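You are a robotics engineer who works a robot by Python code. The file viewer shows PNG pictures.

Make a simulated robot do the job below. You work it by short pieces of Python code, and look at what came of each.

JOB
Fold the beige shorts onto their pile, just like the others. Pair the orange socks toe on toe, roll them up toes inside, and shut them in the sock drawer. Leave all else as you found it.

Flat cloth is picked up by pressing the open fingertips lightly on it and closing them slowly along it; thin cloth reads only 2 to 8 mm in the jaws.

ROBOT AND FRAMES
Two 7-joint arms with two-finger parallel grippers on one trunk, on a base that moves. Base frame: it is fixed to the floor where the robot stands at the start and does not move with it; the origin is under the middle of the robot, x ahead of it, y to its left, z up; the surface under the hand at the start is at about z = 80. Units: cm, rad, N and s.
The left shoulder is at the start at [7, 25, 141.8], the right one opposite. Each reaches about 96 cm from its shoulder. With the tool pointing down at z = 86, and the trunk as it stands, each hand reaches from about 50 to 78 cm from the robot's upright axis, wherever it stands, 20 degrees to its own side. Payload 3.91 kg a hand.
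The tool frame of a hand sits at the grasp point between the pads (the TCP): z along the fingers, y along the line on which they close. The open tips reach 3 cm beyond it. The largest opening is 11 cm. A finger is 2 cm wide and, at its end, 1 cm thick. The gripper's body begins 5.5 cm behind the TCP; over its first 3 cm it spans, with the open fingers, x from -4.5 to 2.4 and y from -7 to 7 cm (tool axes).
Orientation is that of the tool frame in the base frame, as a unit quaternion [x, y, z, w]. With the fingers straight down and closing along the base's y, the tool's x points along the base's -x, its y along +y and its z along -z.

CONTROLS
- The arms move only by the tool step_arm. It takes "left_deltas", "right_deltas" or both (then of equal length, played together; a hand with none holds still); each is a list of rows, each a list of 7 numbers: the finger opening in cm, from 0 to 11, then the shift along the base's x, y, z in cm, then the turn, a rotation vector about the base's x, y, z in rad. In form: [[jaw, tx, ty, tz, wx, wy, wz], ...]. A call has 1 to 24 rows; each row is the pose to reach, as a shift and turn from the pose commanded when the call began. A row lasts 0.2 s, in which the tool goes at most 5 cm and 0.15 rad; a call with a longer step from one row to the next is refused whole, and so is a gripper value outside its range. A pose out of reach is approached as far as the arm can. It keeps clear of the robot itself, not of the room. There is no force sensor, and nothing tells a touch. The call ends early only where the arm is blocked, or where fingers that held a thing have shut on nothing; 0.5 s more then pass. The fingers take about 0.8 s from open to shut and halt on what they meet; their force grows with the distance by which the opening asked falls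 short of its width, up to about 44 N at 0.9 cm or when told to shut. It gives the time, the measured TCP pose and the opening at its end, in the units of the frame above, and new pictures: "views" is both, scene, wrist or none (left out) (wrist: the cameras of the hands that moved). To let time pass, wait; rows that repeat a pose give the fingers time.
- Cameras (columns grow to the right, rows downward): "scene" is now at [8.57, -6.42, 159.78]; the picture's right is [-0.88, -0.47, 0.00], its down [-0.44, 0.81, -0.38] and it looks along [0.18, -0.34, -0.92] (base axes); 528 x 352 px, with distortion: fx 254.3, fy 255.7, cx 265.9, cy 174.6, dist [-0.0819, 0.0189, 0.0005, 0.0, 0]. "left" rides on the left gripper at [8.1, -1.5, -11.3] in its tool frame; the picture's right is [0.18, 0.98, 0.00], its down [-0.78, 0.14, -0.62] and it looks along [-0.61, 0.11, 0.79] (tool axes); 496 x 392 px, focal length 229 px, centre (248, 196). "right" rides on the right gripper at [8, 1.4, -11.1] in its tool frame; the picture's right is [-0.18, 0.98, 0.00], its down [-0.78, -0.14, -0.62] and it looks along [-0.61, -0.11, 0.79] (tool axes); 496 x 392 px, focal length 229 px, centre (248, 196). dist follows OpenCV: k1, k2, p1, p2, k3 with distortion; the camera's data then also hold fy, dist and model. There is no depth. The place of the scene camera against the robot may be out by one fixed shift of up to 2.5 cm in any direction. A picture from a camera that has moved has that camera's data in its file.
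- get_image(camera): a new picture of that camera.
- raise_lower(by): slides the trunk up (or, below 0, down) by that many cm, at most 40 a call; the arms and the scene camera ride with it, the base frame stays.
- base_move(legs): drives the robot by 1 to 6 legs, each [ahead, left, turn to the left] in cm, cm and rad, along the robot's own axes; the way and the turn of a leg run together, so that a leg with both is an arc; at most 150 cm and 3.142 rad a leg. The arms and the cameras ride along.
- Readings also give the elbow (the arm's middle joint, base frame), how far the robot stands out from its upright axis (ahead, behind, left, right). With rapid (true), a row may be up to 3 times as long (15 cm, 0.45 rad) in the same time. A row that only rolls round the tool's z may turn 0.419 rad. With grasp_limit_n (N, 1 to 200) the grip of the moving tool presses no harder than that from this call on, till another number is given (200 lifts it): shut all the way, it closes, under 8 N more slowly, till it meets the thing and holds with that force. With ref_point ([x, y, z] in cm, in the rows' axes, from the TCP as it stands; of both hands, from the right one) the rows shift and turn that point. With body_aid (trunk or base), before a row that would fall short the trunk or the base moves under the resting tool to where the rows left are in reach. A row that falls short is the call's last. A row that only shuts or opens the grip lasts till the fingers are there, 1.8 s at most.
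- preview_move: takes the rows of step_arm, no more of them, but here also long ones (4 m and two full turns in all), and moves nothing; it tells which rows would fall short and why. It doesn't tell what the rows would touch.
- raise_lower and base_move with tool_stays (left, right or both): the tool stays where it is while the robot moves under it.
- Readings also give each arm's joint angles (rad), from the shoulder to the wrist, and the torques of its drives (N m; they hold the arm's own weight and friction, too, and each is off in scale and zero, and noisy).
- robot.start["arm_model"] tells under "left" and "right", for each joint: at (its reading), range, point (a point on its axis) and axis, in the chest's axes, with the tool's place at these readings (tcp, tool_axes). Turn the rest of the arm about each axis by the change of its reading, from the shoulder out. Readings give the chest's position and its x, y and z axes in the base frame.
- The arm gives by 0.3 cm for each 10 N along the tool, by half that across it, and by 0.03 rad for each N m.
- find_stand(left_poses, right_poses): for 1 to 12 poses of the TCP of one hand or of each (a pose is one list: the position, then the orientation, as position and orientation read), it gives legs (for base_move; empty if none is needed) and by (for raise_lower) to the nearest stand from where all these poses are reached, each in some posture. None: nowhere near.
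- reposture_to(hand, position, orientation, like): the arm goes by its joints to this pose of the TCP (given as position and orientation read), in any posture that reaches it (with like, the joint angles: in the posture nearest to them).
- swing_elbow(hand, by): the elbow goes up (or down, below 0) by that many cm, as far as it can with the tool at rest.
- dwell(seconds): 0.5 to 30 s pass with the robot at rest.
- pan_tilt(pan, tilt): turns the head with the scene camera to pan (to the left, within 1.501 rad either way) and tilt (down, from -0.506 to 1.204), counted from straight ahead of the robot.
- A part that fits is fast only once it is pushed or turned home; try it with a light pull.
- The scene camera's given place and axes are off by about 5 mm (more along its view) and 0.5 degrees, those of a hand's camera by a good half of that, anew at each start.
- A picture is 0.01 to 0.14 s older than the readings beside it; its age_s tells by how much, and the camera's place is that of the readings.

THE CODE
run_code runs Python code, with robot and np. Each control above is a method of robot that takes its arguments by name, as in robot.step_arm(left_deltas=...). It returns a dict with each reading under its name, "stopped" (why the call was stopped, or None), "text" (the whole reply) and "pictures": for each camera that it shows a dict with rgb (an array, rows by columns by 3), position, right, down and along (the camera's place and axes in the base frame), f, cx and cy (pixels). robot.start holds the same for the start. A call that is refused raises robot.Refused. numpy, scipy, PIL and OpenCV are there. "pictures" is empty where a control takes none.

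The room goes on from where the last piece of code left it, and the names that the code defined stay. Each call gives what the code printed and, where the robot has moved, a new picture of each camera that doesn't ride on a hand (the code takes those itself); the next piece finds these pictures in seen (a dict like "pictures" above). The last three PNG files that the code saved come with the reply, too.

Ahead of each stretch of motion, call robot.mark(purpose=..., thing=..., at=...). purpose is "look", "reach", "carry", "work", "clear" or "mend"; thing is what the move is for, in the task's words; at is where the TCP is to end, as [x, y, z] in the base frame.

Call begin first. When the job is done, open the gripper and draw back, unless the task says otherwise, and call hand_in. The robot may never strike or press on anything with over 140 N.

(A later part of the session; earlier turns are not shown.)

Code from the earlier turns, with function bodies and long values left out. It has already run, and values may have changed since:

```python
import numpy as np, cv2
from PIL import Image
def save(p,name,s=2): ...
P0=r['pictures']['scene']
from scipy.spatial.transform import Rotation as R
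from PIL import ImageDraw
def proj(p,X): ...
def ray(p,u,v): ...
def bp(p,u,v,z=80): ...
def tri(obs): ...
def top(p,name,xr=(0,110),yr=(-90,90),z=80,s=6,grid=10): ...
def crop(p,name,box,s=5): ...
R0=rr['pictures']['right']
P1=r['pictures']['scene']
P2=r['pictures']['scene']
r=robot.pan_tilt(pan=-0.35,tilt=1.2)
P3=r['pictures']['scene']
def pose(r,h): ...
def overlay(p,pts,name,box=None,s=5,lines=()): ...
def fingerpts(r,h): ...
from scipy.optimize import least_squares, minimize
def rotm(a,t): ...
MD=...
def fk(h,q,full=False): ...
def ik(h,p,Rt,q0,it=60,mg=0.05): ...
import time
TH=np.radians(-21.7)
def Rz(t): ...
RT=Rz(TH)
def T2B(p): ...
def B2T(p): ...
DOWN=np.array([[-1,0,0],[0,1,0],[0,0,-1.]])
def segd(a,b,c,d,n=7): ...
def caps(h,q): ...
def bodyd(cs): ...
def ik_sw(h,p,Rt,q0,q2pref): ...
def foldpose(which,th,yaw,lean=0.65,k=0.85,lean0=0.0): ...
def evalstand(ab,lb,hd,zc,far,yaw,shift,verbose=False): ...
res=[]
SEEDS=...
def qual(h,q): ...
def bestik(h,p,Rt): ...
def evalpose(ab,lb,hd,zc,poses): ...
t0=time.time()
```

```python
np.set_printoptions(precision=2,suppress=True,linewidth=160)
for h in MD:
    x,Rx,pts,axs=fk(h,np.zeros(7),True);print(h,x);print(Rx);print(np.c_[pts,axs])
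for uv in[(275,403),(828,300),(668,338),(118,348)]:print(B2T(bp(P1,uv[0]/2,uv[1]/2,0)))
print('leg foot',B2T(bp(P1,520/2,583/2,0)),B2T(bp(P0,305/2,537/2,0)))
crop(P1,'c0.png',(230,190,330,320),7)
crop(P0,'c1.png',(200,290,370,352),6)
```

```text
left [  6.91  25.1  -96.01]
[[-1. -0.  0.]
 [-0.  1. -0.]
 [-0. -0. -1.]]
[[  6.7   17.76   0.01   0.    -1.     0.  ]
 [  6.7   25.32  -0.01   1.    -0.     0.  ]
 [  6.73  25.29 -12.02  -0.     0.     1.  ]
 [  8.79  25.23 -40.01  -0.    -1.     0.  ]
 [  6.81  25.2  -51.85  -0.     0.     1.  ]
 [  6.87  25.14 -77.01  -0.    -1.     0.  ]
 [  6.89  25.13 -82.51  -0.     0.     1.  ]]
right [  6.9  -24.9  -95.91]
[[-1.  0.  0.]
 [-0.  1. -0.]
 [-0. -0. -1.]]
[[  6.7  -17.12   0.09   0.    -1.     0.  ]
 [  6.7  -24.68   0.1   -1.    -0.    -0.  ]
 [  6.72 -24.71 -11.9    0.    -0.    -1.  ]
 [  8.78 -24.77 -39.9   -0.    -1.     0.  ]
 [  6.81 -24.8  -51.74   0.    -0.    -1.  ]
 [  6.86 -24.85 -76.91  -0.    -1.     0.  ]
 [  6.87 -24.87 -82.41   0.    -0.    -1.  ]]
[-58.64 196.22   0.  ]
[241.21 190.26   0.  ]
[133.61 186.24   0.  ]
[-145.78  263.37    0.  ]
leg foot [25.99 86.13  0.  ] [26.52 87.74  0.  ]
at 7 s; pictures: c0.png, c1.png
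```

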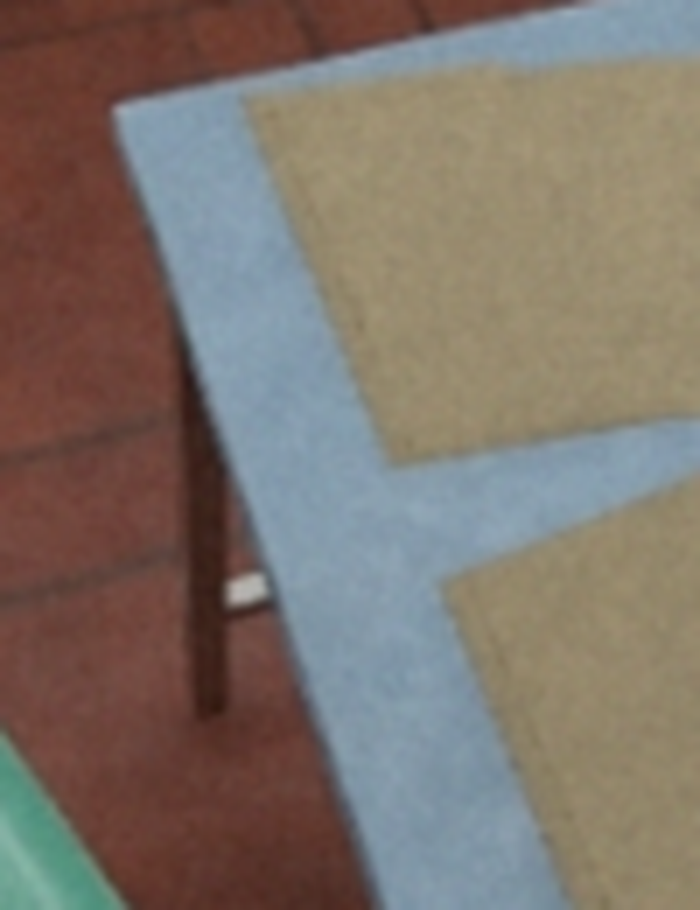

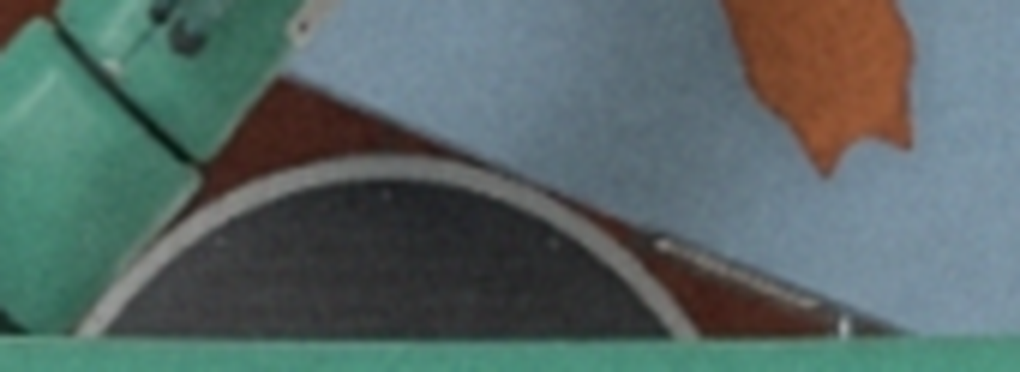

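```python
SW=np.radians(np.arange(-180,180,6.))
def Rax(ax,t):
    return R.from_rotvec(np.outer(np.atleast_1d(t),ax)).as_matrix()
def aik(h,p,Rt):
    """all elbow swivels; returns Q (n,7), margin (n), elbow, wrist"""
    s=1 if h=='left' else -1; S=MD[h]['pt'][1]; W=p-19*Rt[:,2]; d=W-S; D=np.linalg.norm(d)
    if D>76.9 or D<25:return None
    l1=np.hypot(2,40);l2=np.hypot(2,37);q4=np.arccos((D*D-l1*l1-l2*l2)/(2*l1*l2))+np.arctan(2/40)+np.arctan(2/37)
    R4=rotm([0,-1,0],q4);w0=np.array([2,0,-40.])+R4@np.array([-2,0,-37.]);w0/=np.linalg.norm(w0)
    n=d/D; y=np.cross([0,0,1.],n)
    y=y/np.linalg.norm(y); y0=np.array([0,1.,0])
    R0_=np.c_[n,y,np.cross(n,y)]@np.c_[w0,y0,np.cross(w0,y0)].T
    Rs=Rax(n,SW)@R0_
    e=R.from_matrix(Rs).as_euler('YXZ');q1=-e[:,0];q2=s*e[:,1];q3=s*e[:,2]
    # second shoulder branch
    Rw=np.transpose(Rs@R4,(0,2,1))@Rt@DOWN
    f=R.from_matrix(Rw).as_euler('ZYZ');q5=s*f[:,0];q6=-f[:,1];q7=s*f[:,2]
    Q=np.c_[q1,q2,q3,np.full(len(SW),q4),q5,q6,q7]
    wr=lambda x:(x+np.pi)%(2*np.pi)-np.pi
    Q2=Q.copy();Q2[:,4]=wr(Q[:,4]+np.pi);Q2[:,5]*=-1;Q2[:,6]=wr(Q[:,6]+np.pi)
    E=S+Rs@np.array([2,0,-40.])
    Q=np.r_[Q,Q2];E=np.r_[E,E]
    rg=MD[h]['rg'];lim=np.minimum(Q-rg[:,0],rg[:,1]-Q);lim[:,3]=np.minimum(lim[:,3],q4-0.35)
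    t=np.linspace(0,1,5)[None,:,None]
    P=np.concatenate([(S+(E-S)*0.6)[:,None],E[:,None]+(W-E)[:,None]*t],1)
    bd=np.minimum(np.linalg.norm(np.maximum(np.abs(P-[2,0,-8])-[13,15,12],0),axis=2),np.linalg.norm(P[...,:2],axis=2)-11).min(1)-6
    return Q,np.minimum(lim.min(1),bd/20+0.1),E,W
def marg(h,p,Rt,ztab=None,both=False):
    o=aik(h,p,Rt)
    if o is None:return -9,None
    m=o[1].copy()
    if not both:m[len(SW):]=-9
    if ztab is not None:m=np.minimum(m,(o[2][:,2]-ztab-10)/20)
    i=m.argmax();return m[i],o[0][i]
import warnings;warnings.filterwarnings('ignore')
for h in MD:
    x,Rx=fk(h,MD[h]['at']);m,q=marg(h,x,Rx);print(m,q,fk(h,q)[0]-x)
def tipp(which,th,k=0.8):
    a,r_={'w':(77,19.),'h':(35.5,29.3)}[which]
    return np.array([a,57+r_*np.cos(th),80.3+k*r_*np.sin(th)])
def handscore(h,which,C,hd,yaw):
    Rb=Rz(hd).T
    def sc(th,ro,pi):
        Rt=rotm([0,1,0],-pi)@rotm([1,0,0],ro)@Rz(yaw)@DOWN;p=tipp(which,th)-3*Rt[:,2]
        return marg(h,Rb@(p-C),Rb@Rt,80-C[2])[0]
    a=max((sc(0,ro,0),ro) for ro in(-0.5,0,0.4))
    if a[0]<0:return None
    e=max((sc(np.pi,ro,pi),ro,pi) for ro in(a[1]+0.3,0.8) for pi in(0,0.4))
    if e[0]<0:return None
    t=max((sc(1.57,ro,pi),ro,pi) for ro in(-0.6,0,0.6) for pi in(0,0.6))
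    return min(a[0],e[0],t[0]),a,t,e
t0=time.time();res=[]
stands=[(ab,lb) for ab in(-3,3) for lb in(35,45,55,65)]+[(-3,80),(-2,95),(8,112),(22,118),(40,116),(55,112)]
for ab,lb in stands:
  for hd in (np.arange(-1.0,1.01,0.25) if ab<5 else np.arange(-2,-0.7,0.25)):
    far='right' if hd>0 else 'left';near='left' if hd>0 else 'right'
    for zc in(122,132,142):
        C=np.array([ab,lb,zc]);y=np.pi/2*(1 if hd>0 else -1)
        a=handscore(far,'w',C,hd,y)
        if not a:continue
        b=handscore(near,'h',C,hd,y)
        if b:res.append((round(min(a[0],b[0]),2),ab,lb,hd,zc,np.array(a[1]+a[2]+a[3]),np.array(b[1]+b[2]+b[3])))
print(time.time()-t0)
for x in sorted(res,key=lambda x:-x[0])[:15]:print(*x)
```

```text
0.5420424302085725 [ 0.8   0.14 -1.65  1.44  0.82 -1.33  1.44] [ 0.13 -0.13  0.16]
0.7050835106259474 [ 0.93  1.37 -1.76  1.81  1.15 -0.82  0.62] [ 0.12 -0.11  0.12]
2.2687203884124756
0.13 3 65 -0.25 122 [ 0.88 -0.5   0.91 -0.6   0.    0.32 -0.2   0.4 ] [0.13 0.4  0.25 0.   0.   0.67 0.8  0.  ]
0.13 -3 80 -0.75 122 [ 1.01 -0.5   0.97 -0.6   0.    0.25 -0.2   0.4 ] [0.13 0.4  0.74 0.6  0.   0.77 0.7  0.4 ]
0.05 3 65 -0.5 122 [ 1.04 -0.5   0.99 -0.6   0.    0.74 -0.2   0.4 ] [0.05 0.4  0.32 0.6  0.   0.84 0.8  0.  ]
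0.04 3 45 0.5 122 [0.42 0.4  1.04 0.6  0.   0.9  0.7  0.4 ] [ 0.75 -0.5   0.33  0.    0.    0.04 -0.2   0.4 ]
0.03 3 45 0.5 132 [0.03 0.4  1.03 0.6  0.   1.04 0.7  0.4 ] [ 0.93 -0.5   0.36 -0.6   0.    0.04 -0.2   0.  ]
at 7 s; pictures: none, as the robot has not moved
```

```python
def pairscore(C,hd,poses,verbose=False):
    Rb=Rz(hd).T;A={}
    for h,(p,Rt) in poses.items():
        pp=Rb@(p-C);Rr=Rb@Rt;o=aik(h,pp,Rr)
        if o is None:return -9
        Q,m,E,W=o;n=len(SW);m=np.minimum(m,(E[:,2]-(80-C[2])-10)/20)[:n];idx=np.where(m>0)[0]
        if not len(idx):return -9
        S=MD[h]['pt'][1];t=np.linspace(0,1,6)[None,:,None];E=E[idx]
        P=np.concatenate([S+(E-S)[:,None]*t,E[:,None]+(W-E)[:,None]*t,np.repeat(np.array([[W+Rr[:,2]*6,W+Rr[:,2]*12,pp+Rr@[6,0,-11]]]),len(idx),0)],1)
        A[h]=(Q[idx],m[idx],P)
    d=np.linalg.norm(A['left'][2][:,None,:,None]-A['right'][2][None,:,None],axis=-1).min((2,3))-13
    sc=np.minimum(np.minimum(A['left'][1][:,None],A['right'][1][None]),d/35)
    i,j=np.unravel_index(sc.argmax(),sc.shape)
    if verbose:print(A['left'][0][i],A['right'][0][j],d[i,j])
    return sc[i,j]
def fp(which,th,ro,pi=0,yaw=-np.pi/2):
    Rt=rotm([0,1,0],-pi)@rotm([1,0,0],ro)@Rz(yaw)@DOWN;return tipp(which,th)-3*Rt[:,2],Rt
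LB=list(range(35,96,5));print('lb',LB)
for hd in(-0.35,-0.6,-0.85):
  for ab in(-6,1):
    for zc in(124,134):
        print(hd,ab,zc)
        for nm,ps in(('pick',{'left':fp('w',0,-0.3),'right':fp('h',0,0.2)}),('top ',{'left':fp('w',1.57,0,0.4),'right':fp('h',1.57,0.5,0.3)}),('end ',{'left':fp('w',np.pi,0.3,0.3),'right':fp('h',np.pi,0.8)})):
            print('   ',nm,' '.join(('%4.2f'%s if s>0 else '  - ') for s in[pairscore(np.array([ab,lb,zc]),hd,ps) for lb in LB]))
```

```text
lb [35, 40, 45, 50, 55, 60, 65, 70, 75, 80, 85, 90, 95]
-0.35 -6 124
    pick   -    -    -    -    -    -    -  0.12 0.22 0.26 0.15   -    - 
    top  0.07 0.14 0.19 0.25 0.30 0.29 0.32 0.30 0.30 0.25   -    -    - 
    end  0.57 0.44 0.24   -    -    -    -    -    -    -    -    -    - 
-0.35 -6 134
    pick   -    -    -    -    -    -    -  0.09   -    -    -    -    - 
    top  0.10 0.19 0.27 0.35 0.41 0.40 0.37 0.35 0.35 0.01   -    -    - 
    end  0.26 0.01   -    -    -    -    -    -    -    -    -    -    - 
-0.35 1 124
    pick   -    -    -    -    -    -  0.04 0.09 0.13 0.13 0.17 0.19 0.29
    top  0.00 0.07 0.15 0.25 0.22 0.16 0.11 0.09 0.10 0.12 0.17 0.08   - 
    end  0.56 0.56 0.58 0.50 0.25   -    -    -    -    -    -    -    - 
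-0.35 1 134
    pick   -    -    -    -    -    -  0.05 0.12 0.20 0.27 0.38 0.22   - 
    top  0.10 0.20 0.28 0.35 0.27 0.21 0.18 0.16 0.16 0.18 0.23   -    - 
    end  0.67 0.56 0.39 0.13   -    -    -    -    -    -    -    -    - 
-0.6 -6 124
    pick   -    -    -    -    -    -    -    -  0.01 0.13 0.23 0.34 0.38
    top    -    -  0.10 0.19 0.28 0.38 0.43 0.49 0.49 0.52 0.54 0.27   - 
    end  0.61 0.67 0.67 0.54 0.34   -    -    -    -    -    -    -    - 
-0.6 -6 134
    pick   -    -    -    -    -    -    -    -  0.01 0.12 0.23 0.19   - 
    top    -  0.04 0.16 0.27 0.36 0.46 0.55 0.54 0.54 0.57 0.40 0.04   - 
    end  0.56 0.56 0.42 0.21   -    -    -    -    -    -    -    -    - 
-0.6 1 124
    pick   -    -    -    -    -    -    -    -  0.09 0.21 0.26 0.33 0.37
    top    -    -  0.01 0.10 0.21 0.28 0.29 0.27 0.28 0.31 0.35 0.42 0.39
    end  0.64 0.63 0.62 0.62 0.62 0.51 0.23   -    -    -    -    -    - 
-0.6 1 134
    pick   -    -    -    -    -    -    -    -  0.10 0.22 0.31 0.40 0.49
    top    -  0.08 0.18 0.26 0.34 0.37 0.34 0.33 0.34 0.36 0.41 0.47 0.22
    end  0.68 0.69 0.69 0.62 0.44 0.16   -    -    -    -    -    -    - 
-0.85 -6 124
    pick   -    -    -    -    -    -    -    -    -    -  0.01 0.11 0.19
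    top    -    -    -  0.03 0.14 0.24 0.35 0.46 0.56 0.64 0.65 0.64 0.51
    end  0.34 0.41 0.46 0.51 0.54 0.56 0.34   -    -    -    -    -    - 
-0.85 -6 134
    pick   -    -    -    -    -    -    -    -    -    -  0.02 0.10 0.18
    top    -    -    -  0.07 0.17 0.28 0.38 0.47 0.56 0.64 0.65 0.61 0.37
    end  0.29 0.34 0.39 0.42 0.44 0.25   -    -    -    -    -    -    - 
-0.85 1 124
    pick   -    -    -    -    -    -    -    -    -  0.03 0.13 0.22 0.32
    top    -    -    -    -  0.03 0.15 0.28 0.42 0.47 0.50 0.55 0.62 0.66
    end  0.48 0.56 0.62 0.66 0.65 0.64 0.64 0.47 0.12   -    -    -    - 
-0.85 1 134
    pick   -    -    -    -    -    -    -    -    -  0.04 0.14 0.23 0.32
    top    -    -  0.03 0.14 0.21 0.30 0.40 0.50 0.52 0.55 0.60 0.66 0.66
    end  0.45 0.51 0.56 0.60 0.63 0.62 0.42 0.07   -    -    -    -    -
at 7 s; pictures: none, as the robot has not moved
```

```python
from scipy.interpolate import PchipInterpolator
from scipy.spatial.transform import Slerp
ST={'r':r}; CMD={}
def sync(r,hands=('left','right')):
    ST['r']=r
    for h in hands:
        p,q=pose(r,h); CMD[h]=[p,q.as_matrix(),CMD[h][2] if h in CMD else 11.0]
sync(r)
def brief(r):
    print('stopped:',r['stopped'],'t',r['clock'],'base',r['robot x, y, heading'],'chest z',r['chest position'][2])
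    for h in('left','right'):
        p,q=pose(r,h);print(' ',h,'T',B2T(p),'cmd-err',p-CMD[h][0],round(float(np.linalg.norm((q*R.from_matrix(CMD[h][1]).inv()).as_rotvec())),3),'gap',r[h+'_finger_gap'],'q',np.array(r[h+'_joint angles']),'elb',np.array(r[h+'_elbow']))
def curve(h,wps,ts=None):
    pts=[tuple(CMD[h])]+[(np.array(w[0],float),w[1],w[2]) for w in wps]
    if ts is None:
        d=[max(np.linalg.norm(b[0]-a[0])/5,np.linalg.norm(R.from_matrix(b[1]@a[1].T).as_rotvec())/0.15,0.3) for a,b in zip(pts,pts[1:])]
        ts=np.r_[0,np.cumsum(d)]/sum(d)
    else: ts=np.r_[0,ts]
    P=PchipInterpolator(ts,np.array([p[0] for p in pts]));S=Slerp(ts,R.from_matrix(np.array([p[1] for p in pts])))
    return lambda t:(P(t),S(np.clip(t,0,1)).as_matrix(),float(np.interp(t,ts,[p[2] for p in pts])))
def sample(paths,v=4.0,w=0.135,ts=None,nmin=2,ease=True):
    cs={h:curve(h,paths[h],ts) for h in paths}
    for n in range(nmin,200):
        u=np.arange(n+1)/n
        if ease and n>3:
            k=np.minimum(1,np.minimum(np.arange(n)+0.8,n-np.arange(n)-0.2)/2.0);u=np.r_[0,np.cumsum(k)]/k.sum()
        out={h:[cs[h](t) for t in u] for h in cs};ok=True
        for h in out:
            for a,b in zip(out[h],out[h][1:]):
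                if np.linalg.norm(b[0]-a[0])>v or np.linalg.norm(R.from_matrix(b[1]@a[1].T).as_rotvec())>w:ok=False;break
        if ok:return {h:out[h][1:] for h in out}
def rows_of(h,seq):
    return [[float(np.clip(j,0,11))]+list(map(float,p-CMD[h][0]))+list(map(float,R.from_matrix(Rm@CMD[h][1].T).as_rotvec())) for p,Rm,j in seq]
def play(seqs,views=None,quiet=False,**kw):
    n=len(next(iter(seqs.values())));nc=int(np.ceil(n/24));sz=int(np.ceil(n/nc))
    for i in range(0,n,sz):
        a={h+'_deltas':rows_of(h,seqs[h][i:i+sz]) for h in seqs}
        if views and i+sz>=n:a['views']=views
        r=robot.step_arm(**a,**kw);ST['r']=r
        for h in seqs:CMD[h]=list(seqs[h][i:i+sz][-1])
        if r['stopped']:
            print('STOPPED',r['text']);sync(r,list(seqs));break
    if not quiet:brief(r)
    return r
def move(paths,v=4.0,w=0.135,ts=None,nmin=2,ease=True,**kw): return play(sample(paths,v,w,ts,nmin,ease),**kw)
def prev(paths,n=20):
    a={}
    for h in paths:
        c=curve(h,paths[h]);a[h+'_deltas']=rows_of(h,[c(t) for t in np.arange(1,n+1)/n])
    t=robot.preview_move(**a)['text'];print(t);return t
def tool(yaw=0,ro=0,pi=0):   # table frame yaw, lean right, tilt forward -> base
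    return RT@rotm([0,1,0],-pi)@rotm([1,0,0],ro)@Rz(yaw)@DOWN
def basepose():
    x,y,t=ST['r']['robot x, y, heading'];return np.array([x,y,0.]),t
def from_stand(p,Rm,ab,lb,hd):
    """a base-frame pose meant for the stand (table frame) -> same pose against the robot as it stands now"""
    c,t=basepose();Q=Rz(t)@Rz(hd+TH).T
    return c+Q@(p-T2B([ab,lb,0])),Q@Rm
ready={'left':[([46,0,93],Rz(-0.2)@DOWN,9),([60,32,101],Rz(-1.07)@DOWN,6)],
       'right':[([38,-45,97],Rz(-0.2)@DOWN,9),([42,-8,101],Rz(-1.07)@DOWN,6)]}
prev(ready)
```

```text
every row is in reach
at 7 s; pictures: scene
```

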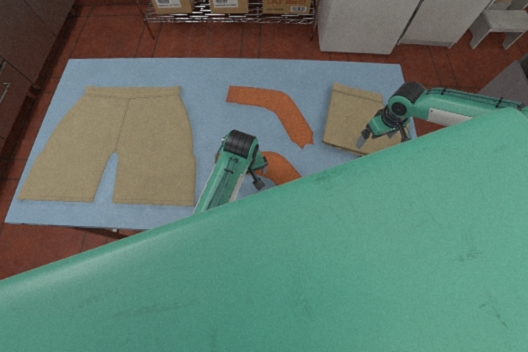

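```python
robot.mark(purpose="reach",thing="beige shorts",at=[60,32,101])
r=move(ready,views='wrist')
L1=r['pictures']['left'];R1=r['pictures']['right'];save(L1,'l.png');save(R1,'r.png')
r=robot.pan_tilt(pan=-0.45,tilt=0.8);P4=r['pictures']['scene'];ST['r']=r;save(P4,'s.png')
```

```text
stopped: None t 11.2 base [0.14, 0.12, -0.004] chest z 141.8
  left T [ 43.8   51.98 101.  ] cmd-err [-0.09  0.1   0.  ] 0.006 gap 5.97 q [ 0.51  0.54 -0.44  1.57  0.69 -1.83 -0.68] elb [ 25.6   44.7  112.41]
  right T [ 41.76   8.15 101.12] cmd-err [-0.19  0.13  0.12] 0.005 gap 6.01 q [ 0.61  0.47 -1.11  2.03  0.77 -1.82  2.31] elb [ 28.5  -41.71 112.51]
at 12 s; pictures: scene, l.png, r.png, s.png
```

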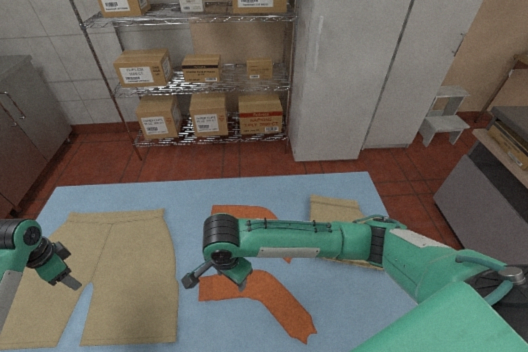

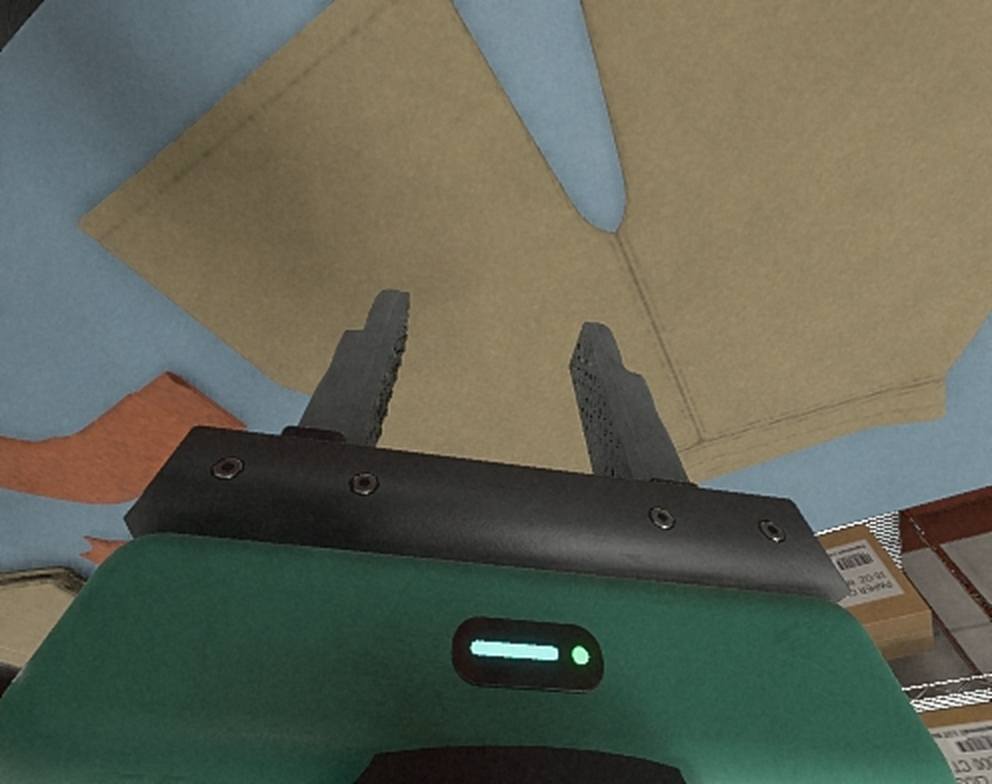

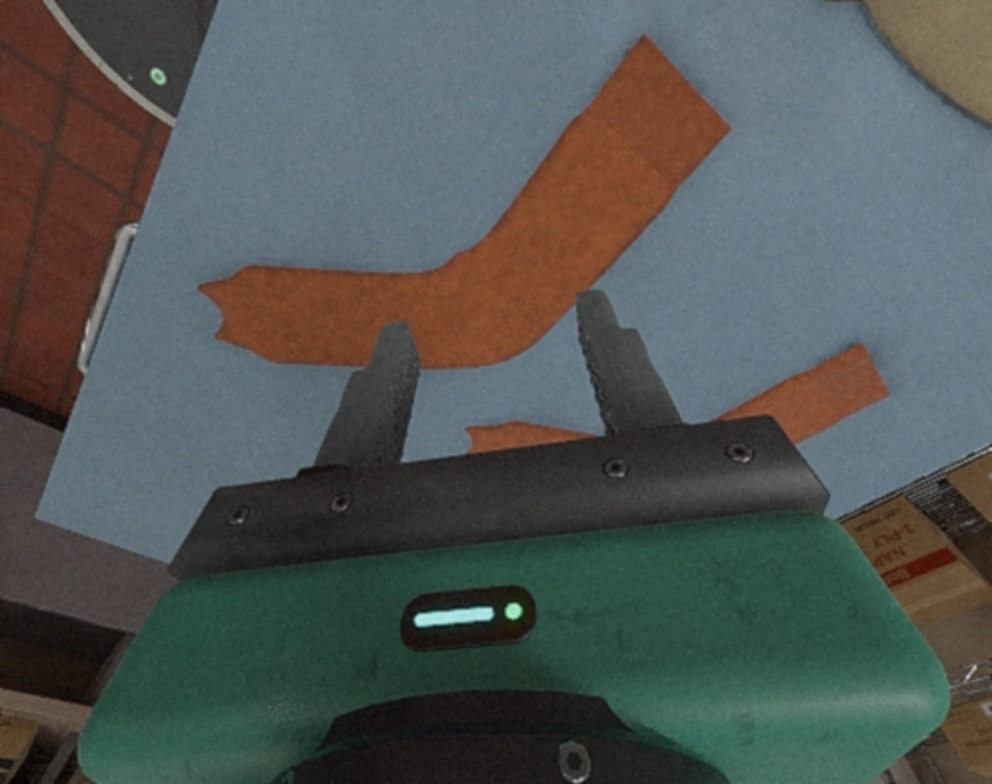

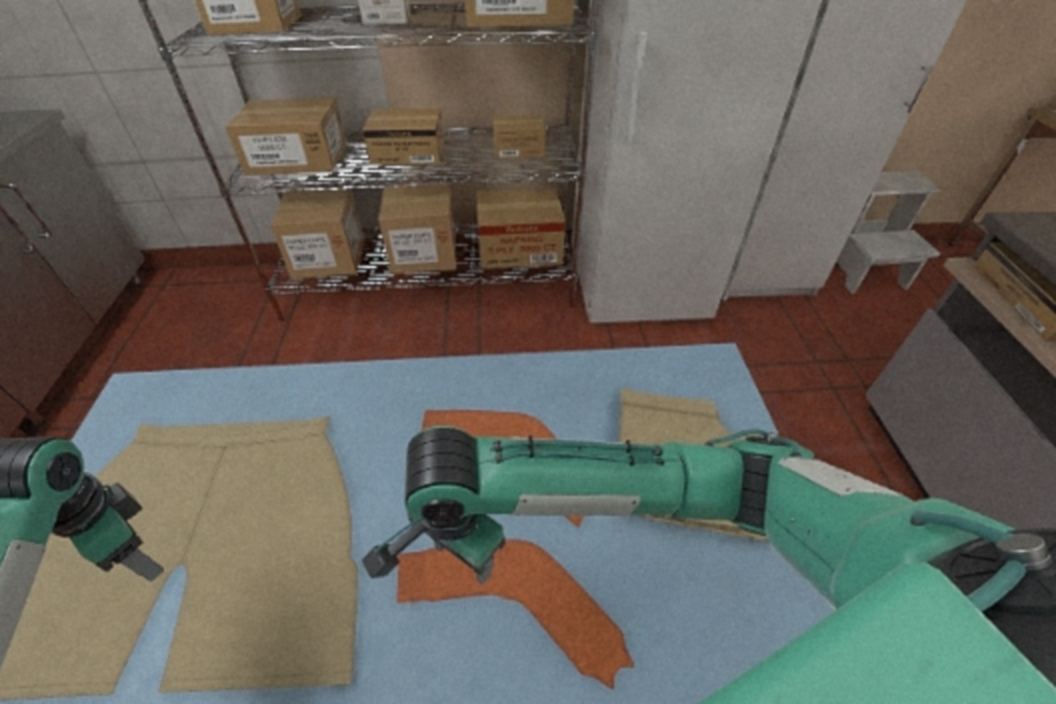

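```python
h2=lambda p,U,V:(p,U/2,V/2)
feats=[[h2(R1,644,36),h2(L1,168,372),h2(P4,398,602)],
[h2(R1,731,129),h2(P4,399,554)],
[h2(R1,198,288),h2(P4,613,688),(P0,337.7,319.3)],
[h2(R1,216,337),h2(P4,634,666),(P0,351.7,314.7)],
[(R0,449,166),h2(R1,467,427),(P0,349.7,241.3)],
[(R0,406.5,175),(P0,362.3,240.3)],
[h2(L1,79,222),h2(P4,353,684),h2(P0,453,522)],
[h2(L1,612,233),h2(P4,183,566),h2(P0,349,372)],
[h2(L1,945,416),h2(P4,141,424),h2(P0,349,247)],
[h2(R1,862,344),(P0,288,171.7)],[h2(R1,890,393),(P0,295.8,159.3),h2(P4,426,410)]]
def shifted(p,s):
    if 'dist' not in p:return p
    q=dict(p);q['position']=p['position']+s;return q
def resid(x):
    out=[]
    for i,f in enumerate(feats):
        X=np.r_[x[4+2*i:6+2*i],x[3]]
        for p,u,v in f:out+=list(proj(shifted(p,x[:3]),X)-[u,v])
    return np.r_[out,x[:3]/1.5]
x0=np.r_[0,0,0,80,np.concatenate([bp(*f[0])[:2] for f in feats])]
s=least_squares(resid,x0,loss='soft_l1');print(s.x[:4]);print(resid(s.x))
print('sd',np.sqrt(np.diag(np.linalg.inv(s.jac.T@s.jac)))[:4])
for i in range(len(feats)):print(B2T(np.r_[s.x[4+2*i:6+2*i],s.x[3]]))
print(tri(feats[0][:2]),tri(feats[4][:2]))
overlay(shifted(P4,s.x[:3]),fingerpts(r,'left')+fingerpts(r,'right'),'c0.png',(30,240,270,310),5)
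```

```text
[ 0.27 -0.73  1.08 79.73]
[ 0.16 -0.11  0.06  0.    1.15  0.2   0.23 -0.08  1.07  0.27 -0.34 -0.24  0.3  -0.09  0.12 -1.27 -0.48 -0.07  0.22 -0.15 -0.14 -1.09  0.13 -0.32  0.04  0.72
 -0.15 -0.81 -0.22 -0.42 -0.66 -1.12  0.51  0.4   0.09  1.02 -0.2   1.78 -0.09  0.33 -0.91  0.21  0.06  0.23 -0.52 -0.61 -0.4  -0.95 -0.38 -2.11  0.23  0.04
  0.36  0.63  0.39  0.35 -0.17  0.22  0.68  0.97  0.18 -0.49  0.72]
sd [0.16 0.12 0.32 0.1 ]
[43.03 19.63 79.73]
[50.82 20.22 79.73]
[ 28.98 -12.07  79.73]
[ 31.57 -15.63  79.73]
[ 53.77 -10.36  79.73]
[ 55.74 -14.21  79.73]
[31.57 25.44 79.73]
[50.39 57.69 79.73]
[81.49 78.83 79.73]
[73.16 18.43 79.73]
[80.54 17.73 79.73]
(array([47.23,  2.32, 79.72]), [array([-0., -0.]), array([-0., -0.])]) (array([ 46.15, -29.44,  79.65]), [array([ 0.2, -0.6]), array([0.3, 0.2])])
at 12 s; pictures: c0.png
```

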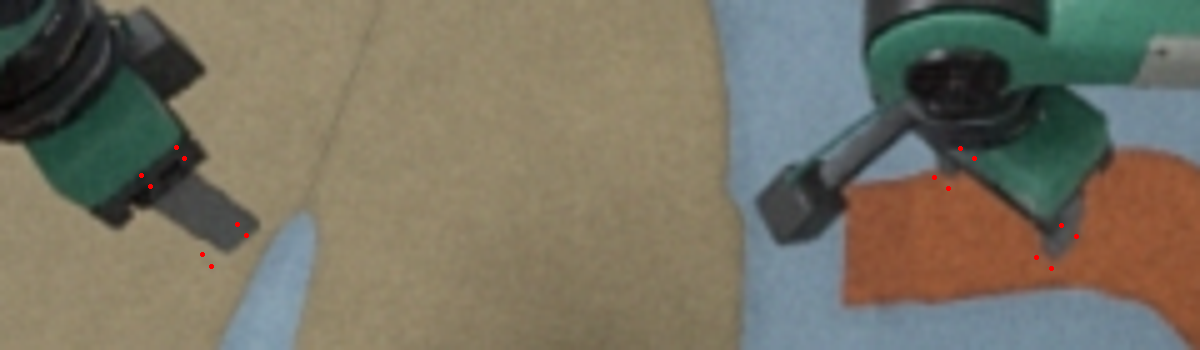

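```python
SH=np.array([0.3,-0.75,1.1]);ZT=79.7
def sc(p,hd=None):
    hd=basepose()[1] if hd is None else hd
    q=dict(p);q['position']=p['position']+Rz(hd)@SH;return q
def topT(p,name,ar=(15,100),lr=(-60,100),z=ZT,s=6,grid=10,marks=()):
    A,L=np.meshgrid(np.arange(ar[1],ar[0],-1/s),np.arange(lr[1],lr[0],-1/s),indexing='ij')
    uv=proj(p,np.stack([A,L,np.full_like(A,z)],-1)@RT.T).astype(np.float32)-0.5
    im=cv2.remap(p['rgb'],uv[...,0],uv[...,1],cv2.INTER_CUBIC)
    if name is None:return im
    I=Image.fromarray(im); d=ImageDraw.Draw(I,'RGBA')
    if grid:
        for x in range(int(np.ceil(ar[0]/grid))*grid,int(ar[1])+1,grid):
            d.line([(0,(ar[1]-x)*s),(I.width,(ar[1]-x)*s)],fill=(255,255,255,50)); d.text((2,(ar[1]-x)*s),str(x),fill=(255,255,0))
        for y in range(int(np.ceil(lr[0]/grid))*grid,int(lr[1])+1,grid):
            d.line([((lr[1]-y)*s,0),((lr[1]-y)*s,I.height)],fill=(255,255,255,50)); d.text(((lr[1]-y)*s+2,2),str(y),fill=(255,255,0))
    for m in marks:
        u,v=(lr[1]-m[1])*s,(ar[1]-m[0])*s;d.ellipse([u-2,v-2,u+2,v+2],fill=(255,0,0))
    I.save(name); return im
topT(sc(P0),'t0.png',ar=(20,90),lr=(15,95),s=12,grid=5)
topT(L1,'t1.png',ar=(20,90),lr=(15,95),s=12,grid=5)
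def tip2tcp(tipT,Rm):return T2B(tipT)-3*Rm[:,2]
def via(stand,dz,tipT,Rm,j):
    p,Q=from_stand(tip2tcp(tipT,Rm),Rm,*stand);return (p+[0,0,dz],Q,j)
for stand in[(-6,82,-0.45),(-6,80,-0.35)]:
  for yr in(-np.pi/2,np.pi/2):
    print(stand,yr)
    Rl=tool(-np.pi/2,-0.3);Rr=tool(yr,0.2)
    pa={'left':[via(stand,14,[77,77,86],Rl,6),via(stand,14,[77,77,79.5],Rl,6)],'right':[via(stand,14,[35.5,86.5,86],Rr,6),via(stand,14,[35.5,86.5,79.5],Rr,6)]}
    prev(pa)
```

```text
(-6, 82, -0.45) -1.5707963267948966
every row is in reach
(-6, 82, -0.45) 1.5707963267948966
every row is in reach
(-6, 80, -0.35) -1.5707963267948966
every row is in reach
(-6, 80, -0.35) 1.5707963267948966
every row is in reach
at 12 s; pictures: scene, t0.png, t1.png
```

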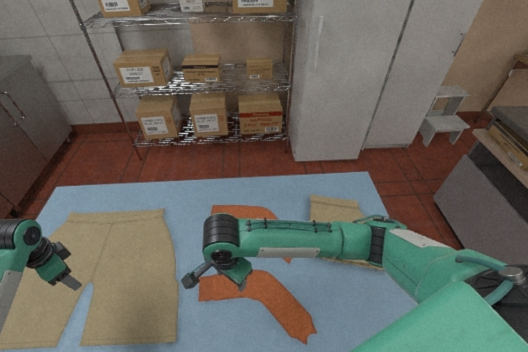

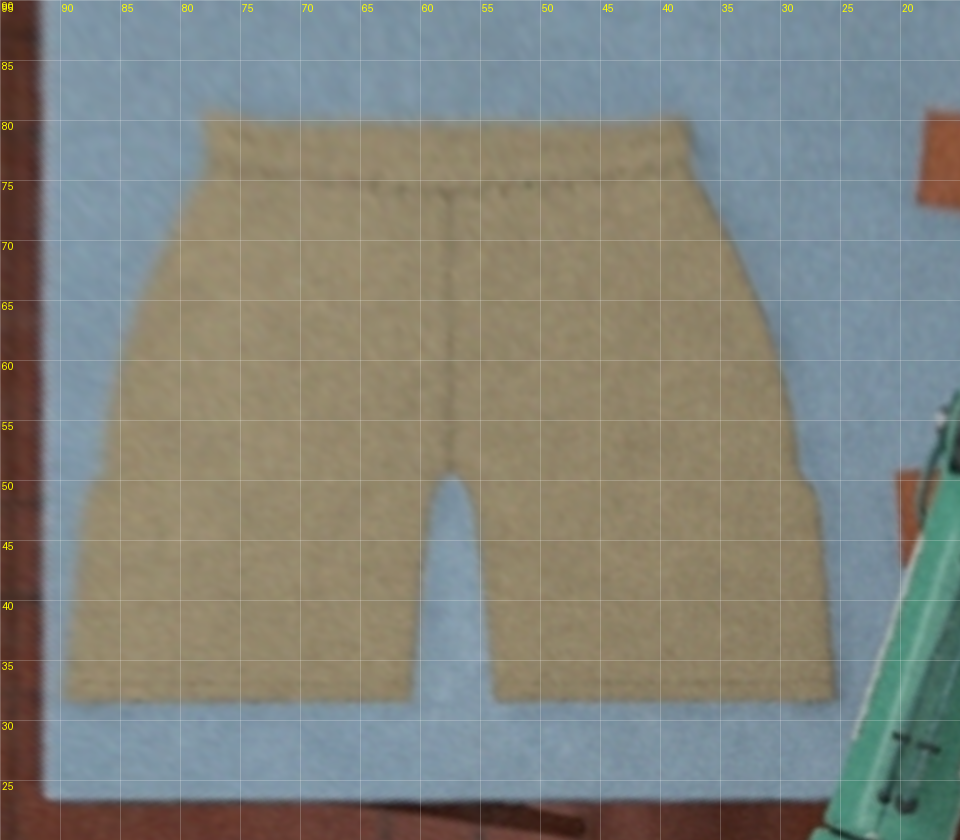

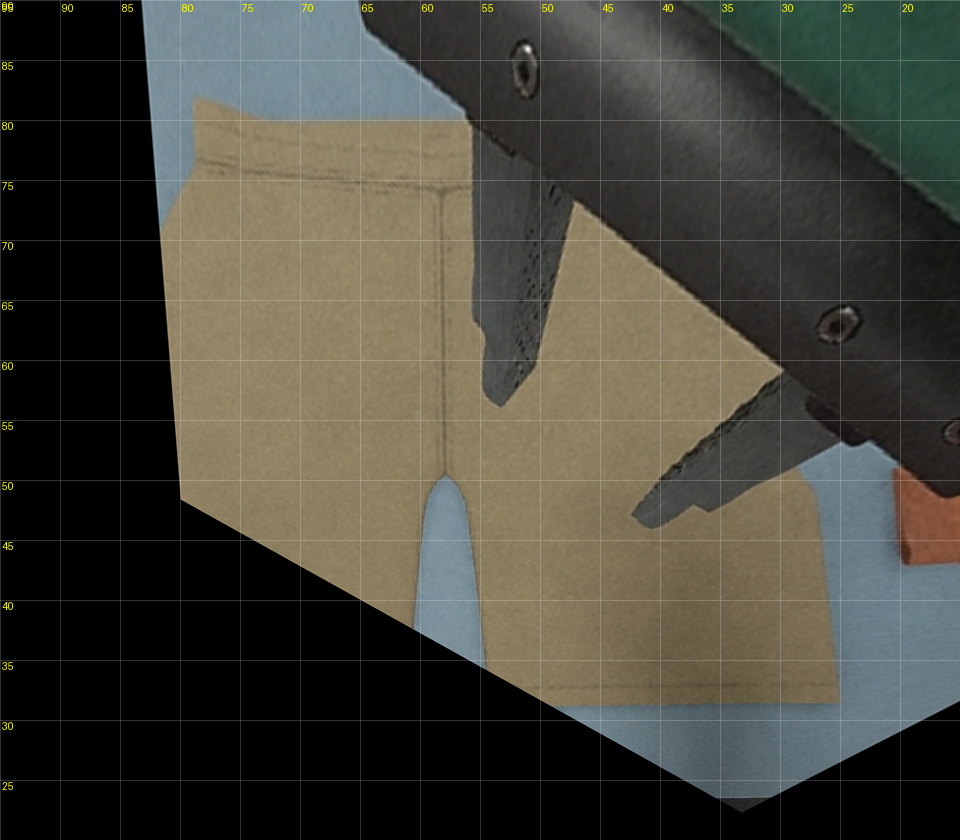

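```python
def legto(ab,lb,hd,frm=None):
    c,t=basepose() if frm is None else (T2B([frm[0],frm[1],0]),frm[2]+TH)
    d=Rz(t).T@(T2B([ab,lb,0])-c);dt=hd+TH-t
    k=1 if abs(dt)<1e-4 else (dt/2)/np.sin(dt/2)
    v=Rz(-dt/2)@d*k;return [float(v[0]),float(v[1]),float(dt)]
def standT():
    c,t=basepose();return np.r_[B2T(c)[:2],t-TH]
leg=legto(-7,81,-0.42);print(leg)
robot.mark(purpose="reach",thing="beige shorts",at=list(T2B([61,86,101])))
robot.pan_tilt(pan=0.0,tilt=0.9)
r=robot.base_move(legs=[leg]);sync(r);brief(r);print(standT(),r['stands out'])
P5=sc(r['pictures']['scene']);save(P5,'s.png');topT(P5,'t0.png')
```

```text
[-9.152179921668763, 82.81806300251864, -0.7947364476827694]
stopped: None t 18.0 base [22.41, 78.14, -0.794] chest z 141.81
  left T [ 60.1   86.37 100.98] cmd-err [0. 0. 0.] 0.0 gap 5.97 q [ 0.51  0.54 -0.44  1.57  0.69 -1.83 -0.67] elb [ 72.51  91.19 112.4 ]
  right T [ 27.56  56.9  101.14] cmd-err [0. 0. 0.] 0.0 gap 6.01 q [ 0.61  0.48 -1.11  2.03  0.77 -1.82  2.31] elb [ 13.1   28.21 112.52]
[-8.07 80.89 -0.42] [66.0, 29.0, 53.0, 49.0]
at 18 s; pictures: scene, s.png, t0.png
```

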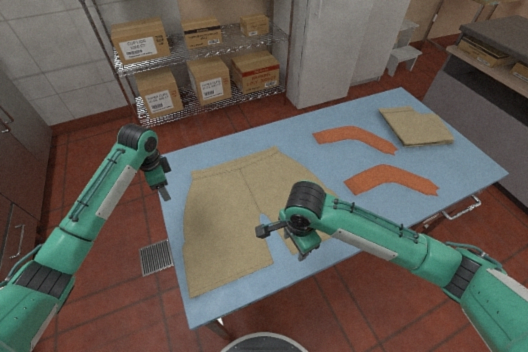

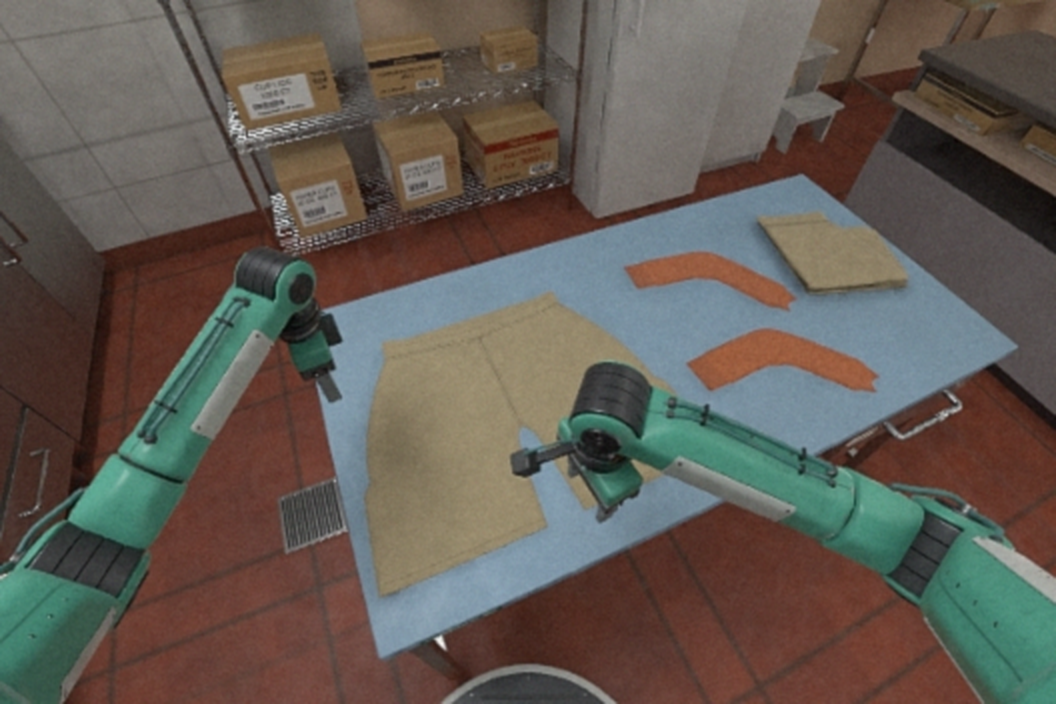

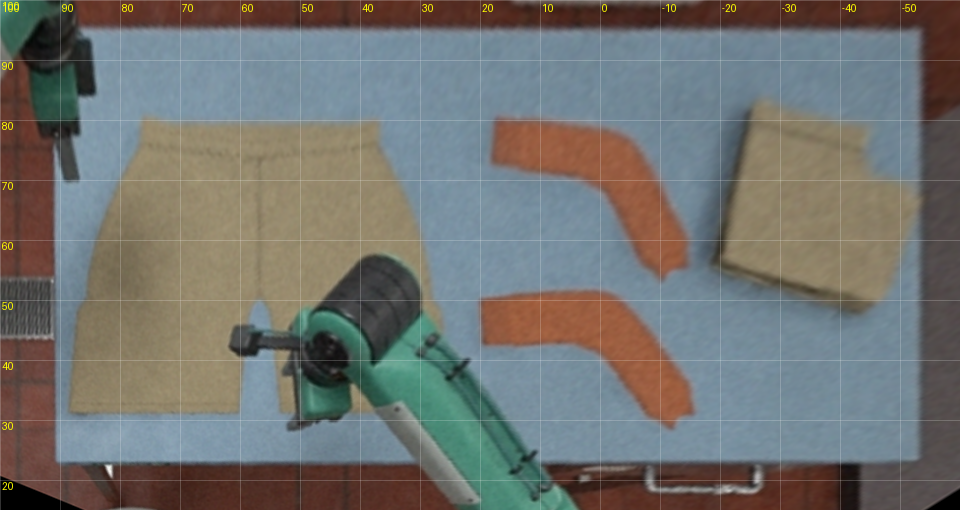

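```python
crop(P5,'c0.png',(370,95,465,155),11)
ims=[]
for p in (sc(P0,0),sc(P3,0),sc(P4,0),P5,R0,sc(P2,0)):
    topT(p,'tmp.png',ar=(40,88),lr=(-55,-10),z=82.5,s=9,grid=5);ims.append(np.array(Image.open('tmp.png')))
Image.fromarray(np.vstack([np.hstack(ims[:3]),np.hstack(ims[3:])])).save('t0.png')
crop(P5,'c1.png',(410,170,520,240),9)
```

```text
at 18 s; pictures: tmp.png, t0.png, c1.png
```

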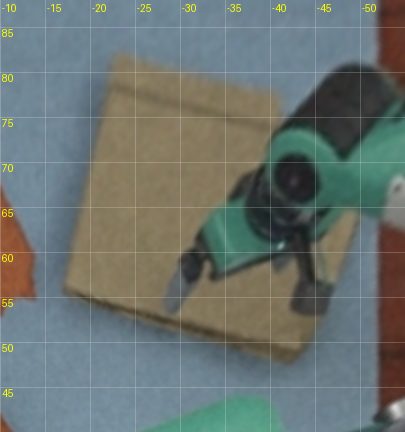

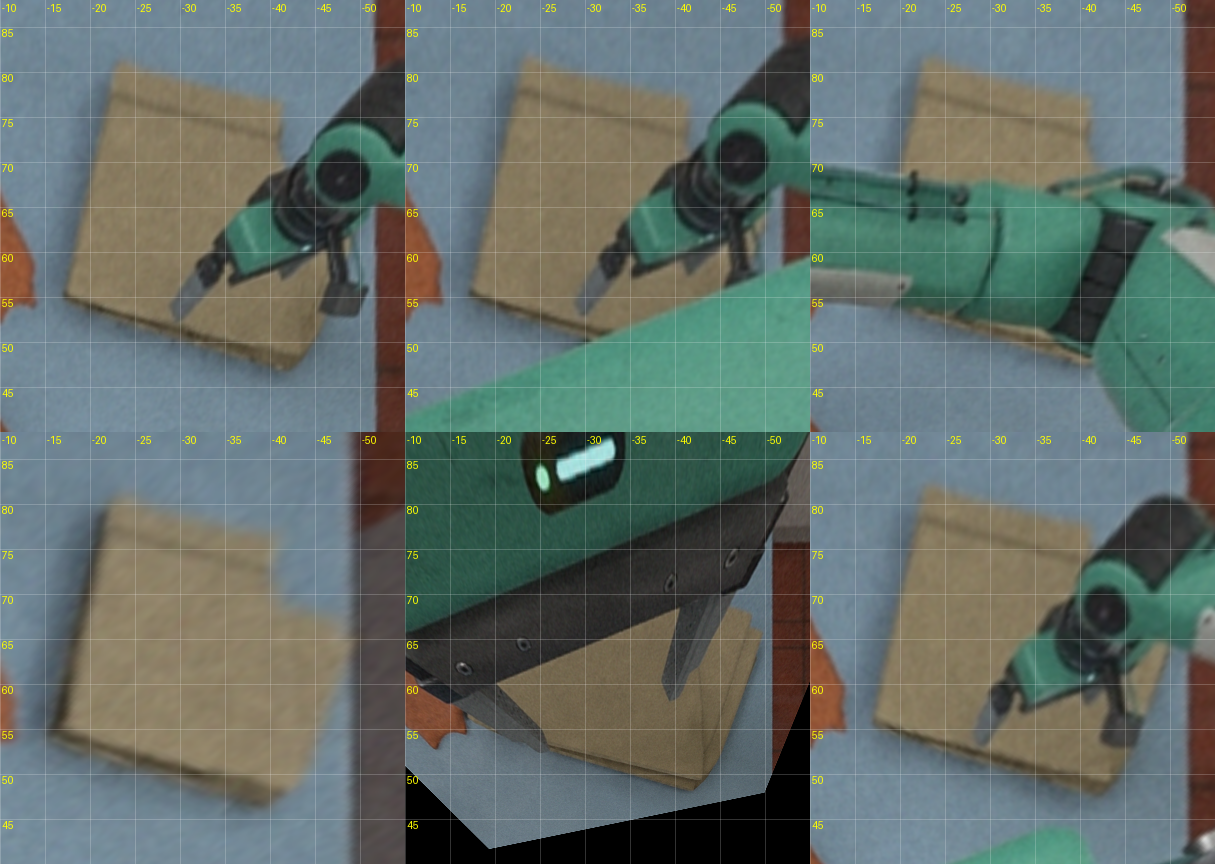

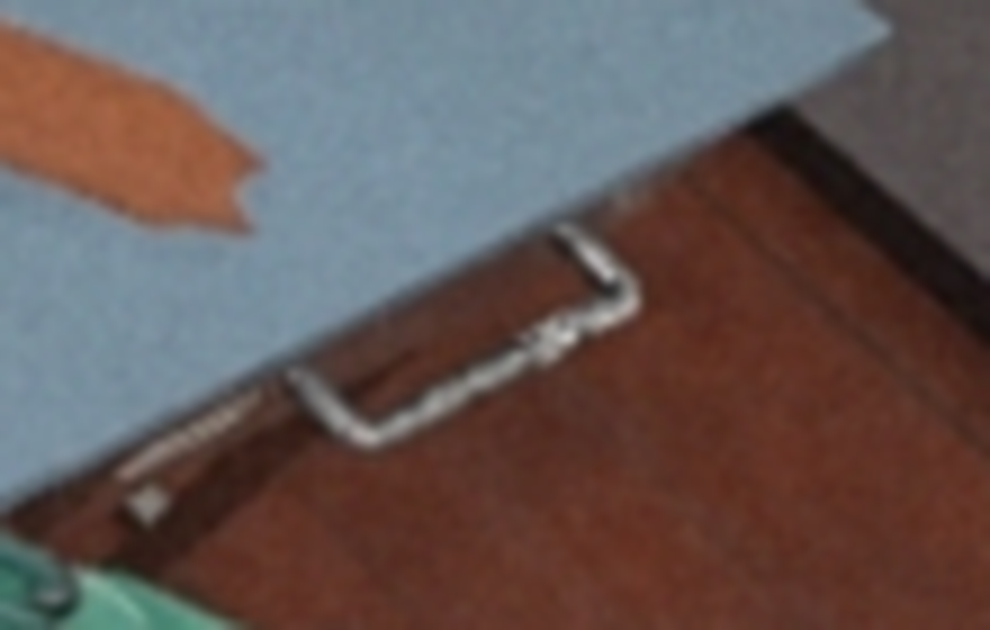

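```python
robot.mark(purpose="reach",thing="beige shorts",at=list(T2B([75.7,76.3,86])))
r=robot.raise_lower(by=-17,tool_stays='both');ST['r']=r;brief(r);sync(r)
Rl=tool(-np.pi/2,-0.15);Rr=tool(-np.pi/2,0.15)
pa={'left':[(tip2tcp([74,77.5,88],Rl),Rl,6),(tip2tcp([75.7,76.3,82.5],Rl),Rl,6)],'right':[(tip2tcp([35,82,89],Rr),Rr,6),(tip2tcp([36,88,82.5],Rr),Rr,6)]}
pb={'left':pa['left']+[(tip2tcp([75.7,76.3,79],Rl),Rl,6)],'right':pa['right']+[(tip2tcp([36,88,79],Rr),Rr,6)]}
t=prev(pb)
if 'every row is in reach' in t:
    r=move(pa,views='wrist');L2=r['pictures']['left'];R2=r['pictures']['right'];save(L2,'l.png');save(R2,'r.png')
    print(r['left_joint torques'],r['right_joint torques'])
```

```text
stopped: None t 21.1 base [22.38, 78.1, -0.794] chest z 124.82
  left T [ 59.99  86.29 101.08] cmd-err [-0.14 -0.04  0.1 ] 0.003 gap 5.97 q [ 0.83  0.72 -0.61  1.73  1.06 -2.01 -0.44] elb [ 80.31  91.42 105.29]
  right T [ 27.52  56.81 101.19] cmd-err [-0.07 -0.07  0.05] 0.002 gap 6.01 q [ 0.98  0.47 -1.08  2.2   1.22 -2.01  2.59] elb [ 19.8   21.78 105.3 ]
every row is in reach
stopped: None t 24.1 base [22.38, 78.09, -0.794] chest z 124.77
  left T [75.75 76.76 85.36] cmd-err [ 0.05 -0.01 -0.11] 0.005 gap 5.97 q [ 1.05  0.4  -0.88  0.78  1.04 -1.44 -0.95] elb [ 78.71  76.79 107.3 ]
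  right T [35.9  87.57 85.39] cmd-err [-0.09  0.05 -0.08] 0.005 gap 6.01 q [ 0.91 -0.18 -1.49  1.5   0.95 -1.56  2.77] elb [ 38.11  39.81 100.9 ]
[25.41, 5.51, 7.55, 7.52, -0.03, 0.15, -0.03] [18.74, -7.16, 8.04, 6.0, 0.3, 0.28, 0.13]
at 24 s; pictures: scene, l.png, r.png
```

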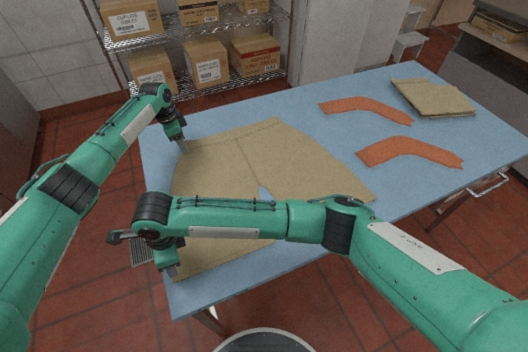

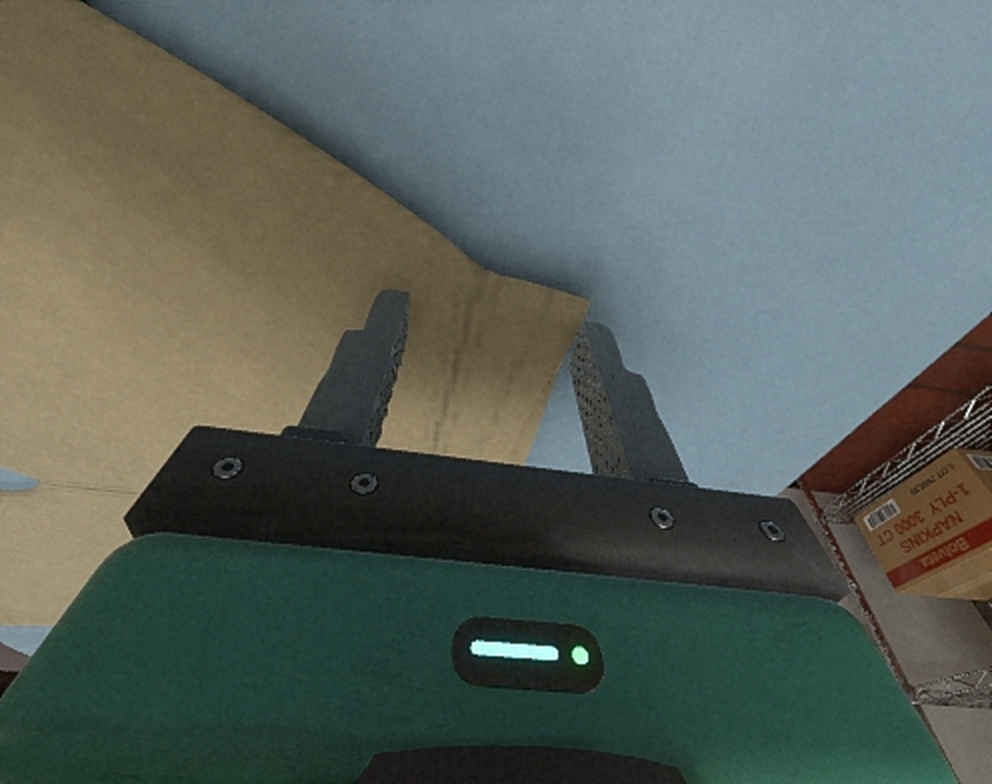

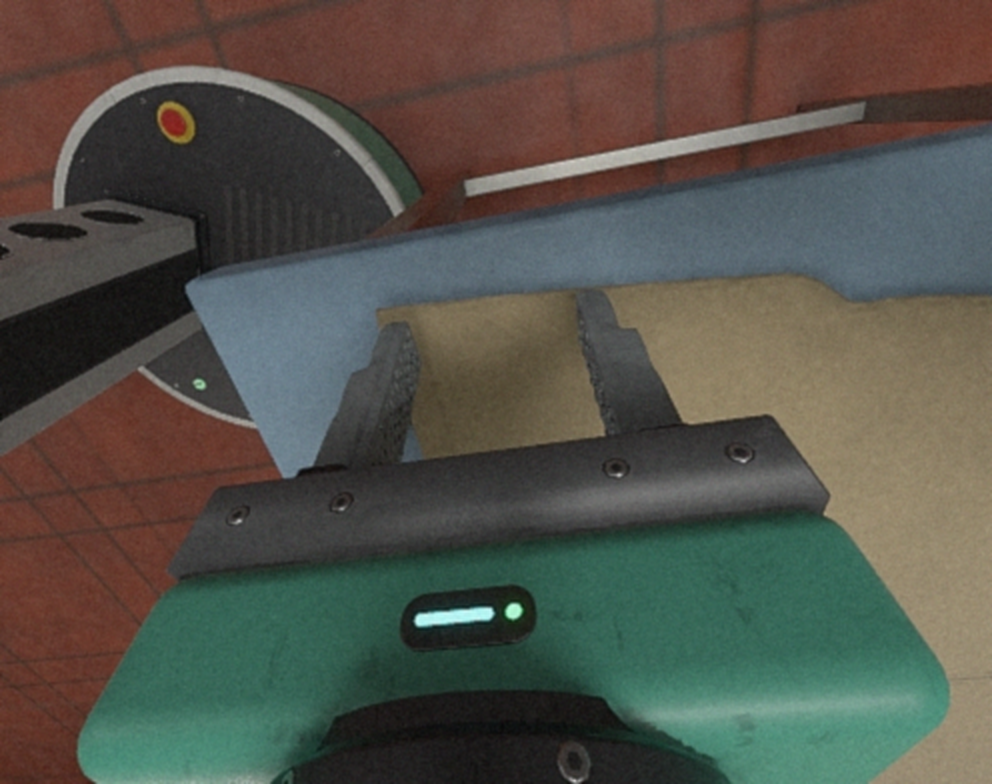

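```python
def pair(ps,name):
    ims=[]
    for p,kw in ps:
        topT(p,'/tmp/tmp.png',**kw);ims.append(np.array(Image.open('/tmp/tmp.png')))
    H=max(i.shape[0] for i in ims)
    Image.fromarray(np.hstack([np.pad(i,((0,H-i.shape[0]),(0,4),(0,0))) for i in ims])).save(name)
fl=[B2T(x) for x in fingerpts(r,'left')];fr=[B2T(x) for x in fingerpts(r,'right')]
pair([(L2,dict(ar=(62,86),lr=(68,90),s=24,grid=2,marks=fl)),(R2,dict(ar=(22,46),lr=(76,96),s=24,grid=2,marks=fr))],'t0.png')
print([B2T(tri([h2(L2,588,299),h2(L1,945,416)])[0])],B2T(bp(*h2(L2,588,299),ZT)),B2T(bp(*h2(R2,378,310),ZT)),B2T(bp(*h2(R2,188,288),ZT)))
```

```text
[array([78.94, 77.6 , 81.63])] [79.49 76.43 79.7 ] [30.97 88.54 79.7 ] [23.61 90.71 79.7 ]
at 24 s; pictures: tmp.png, t0.png
```

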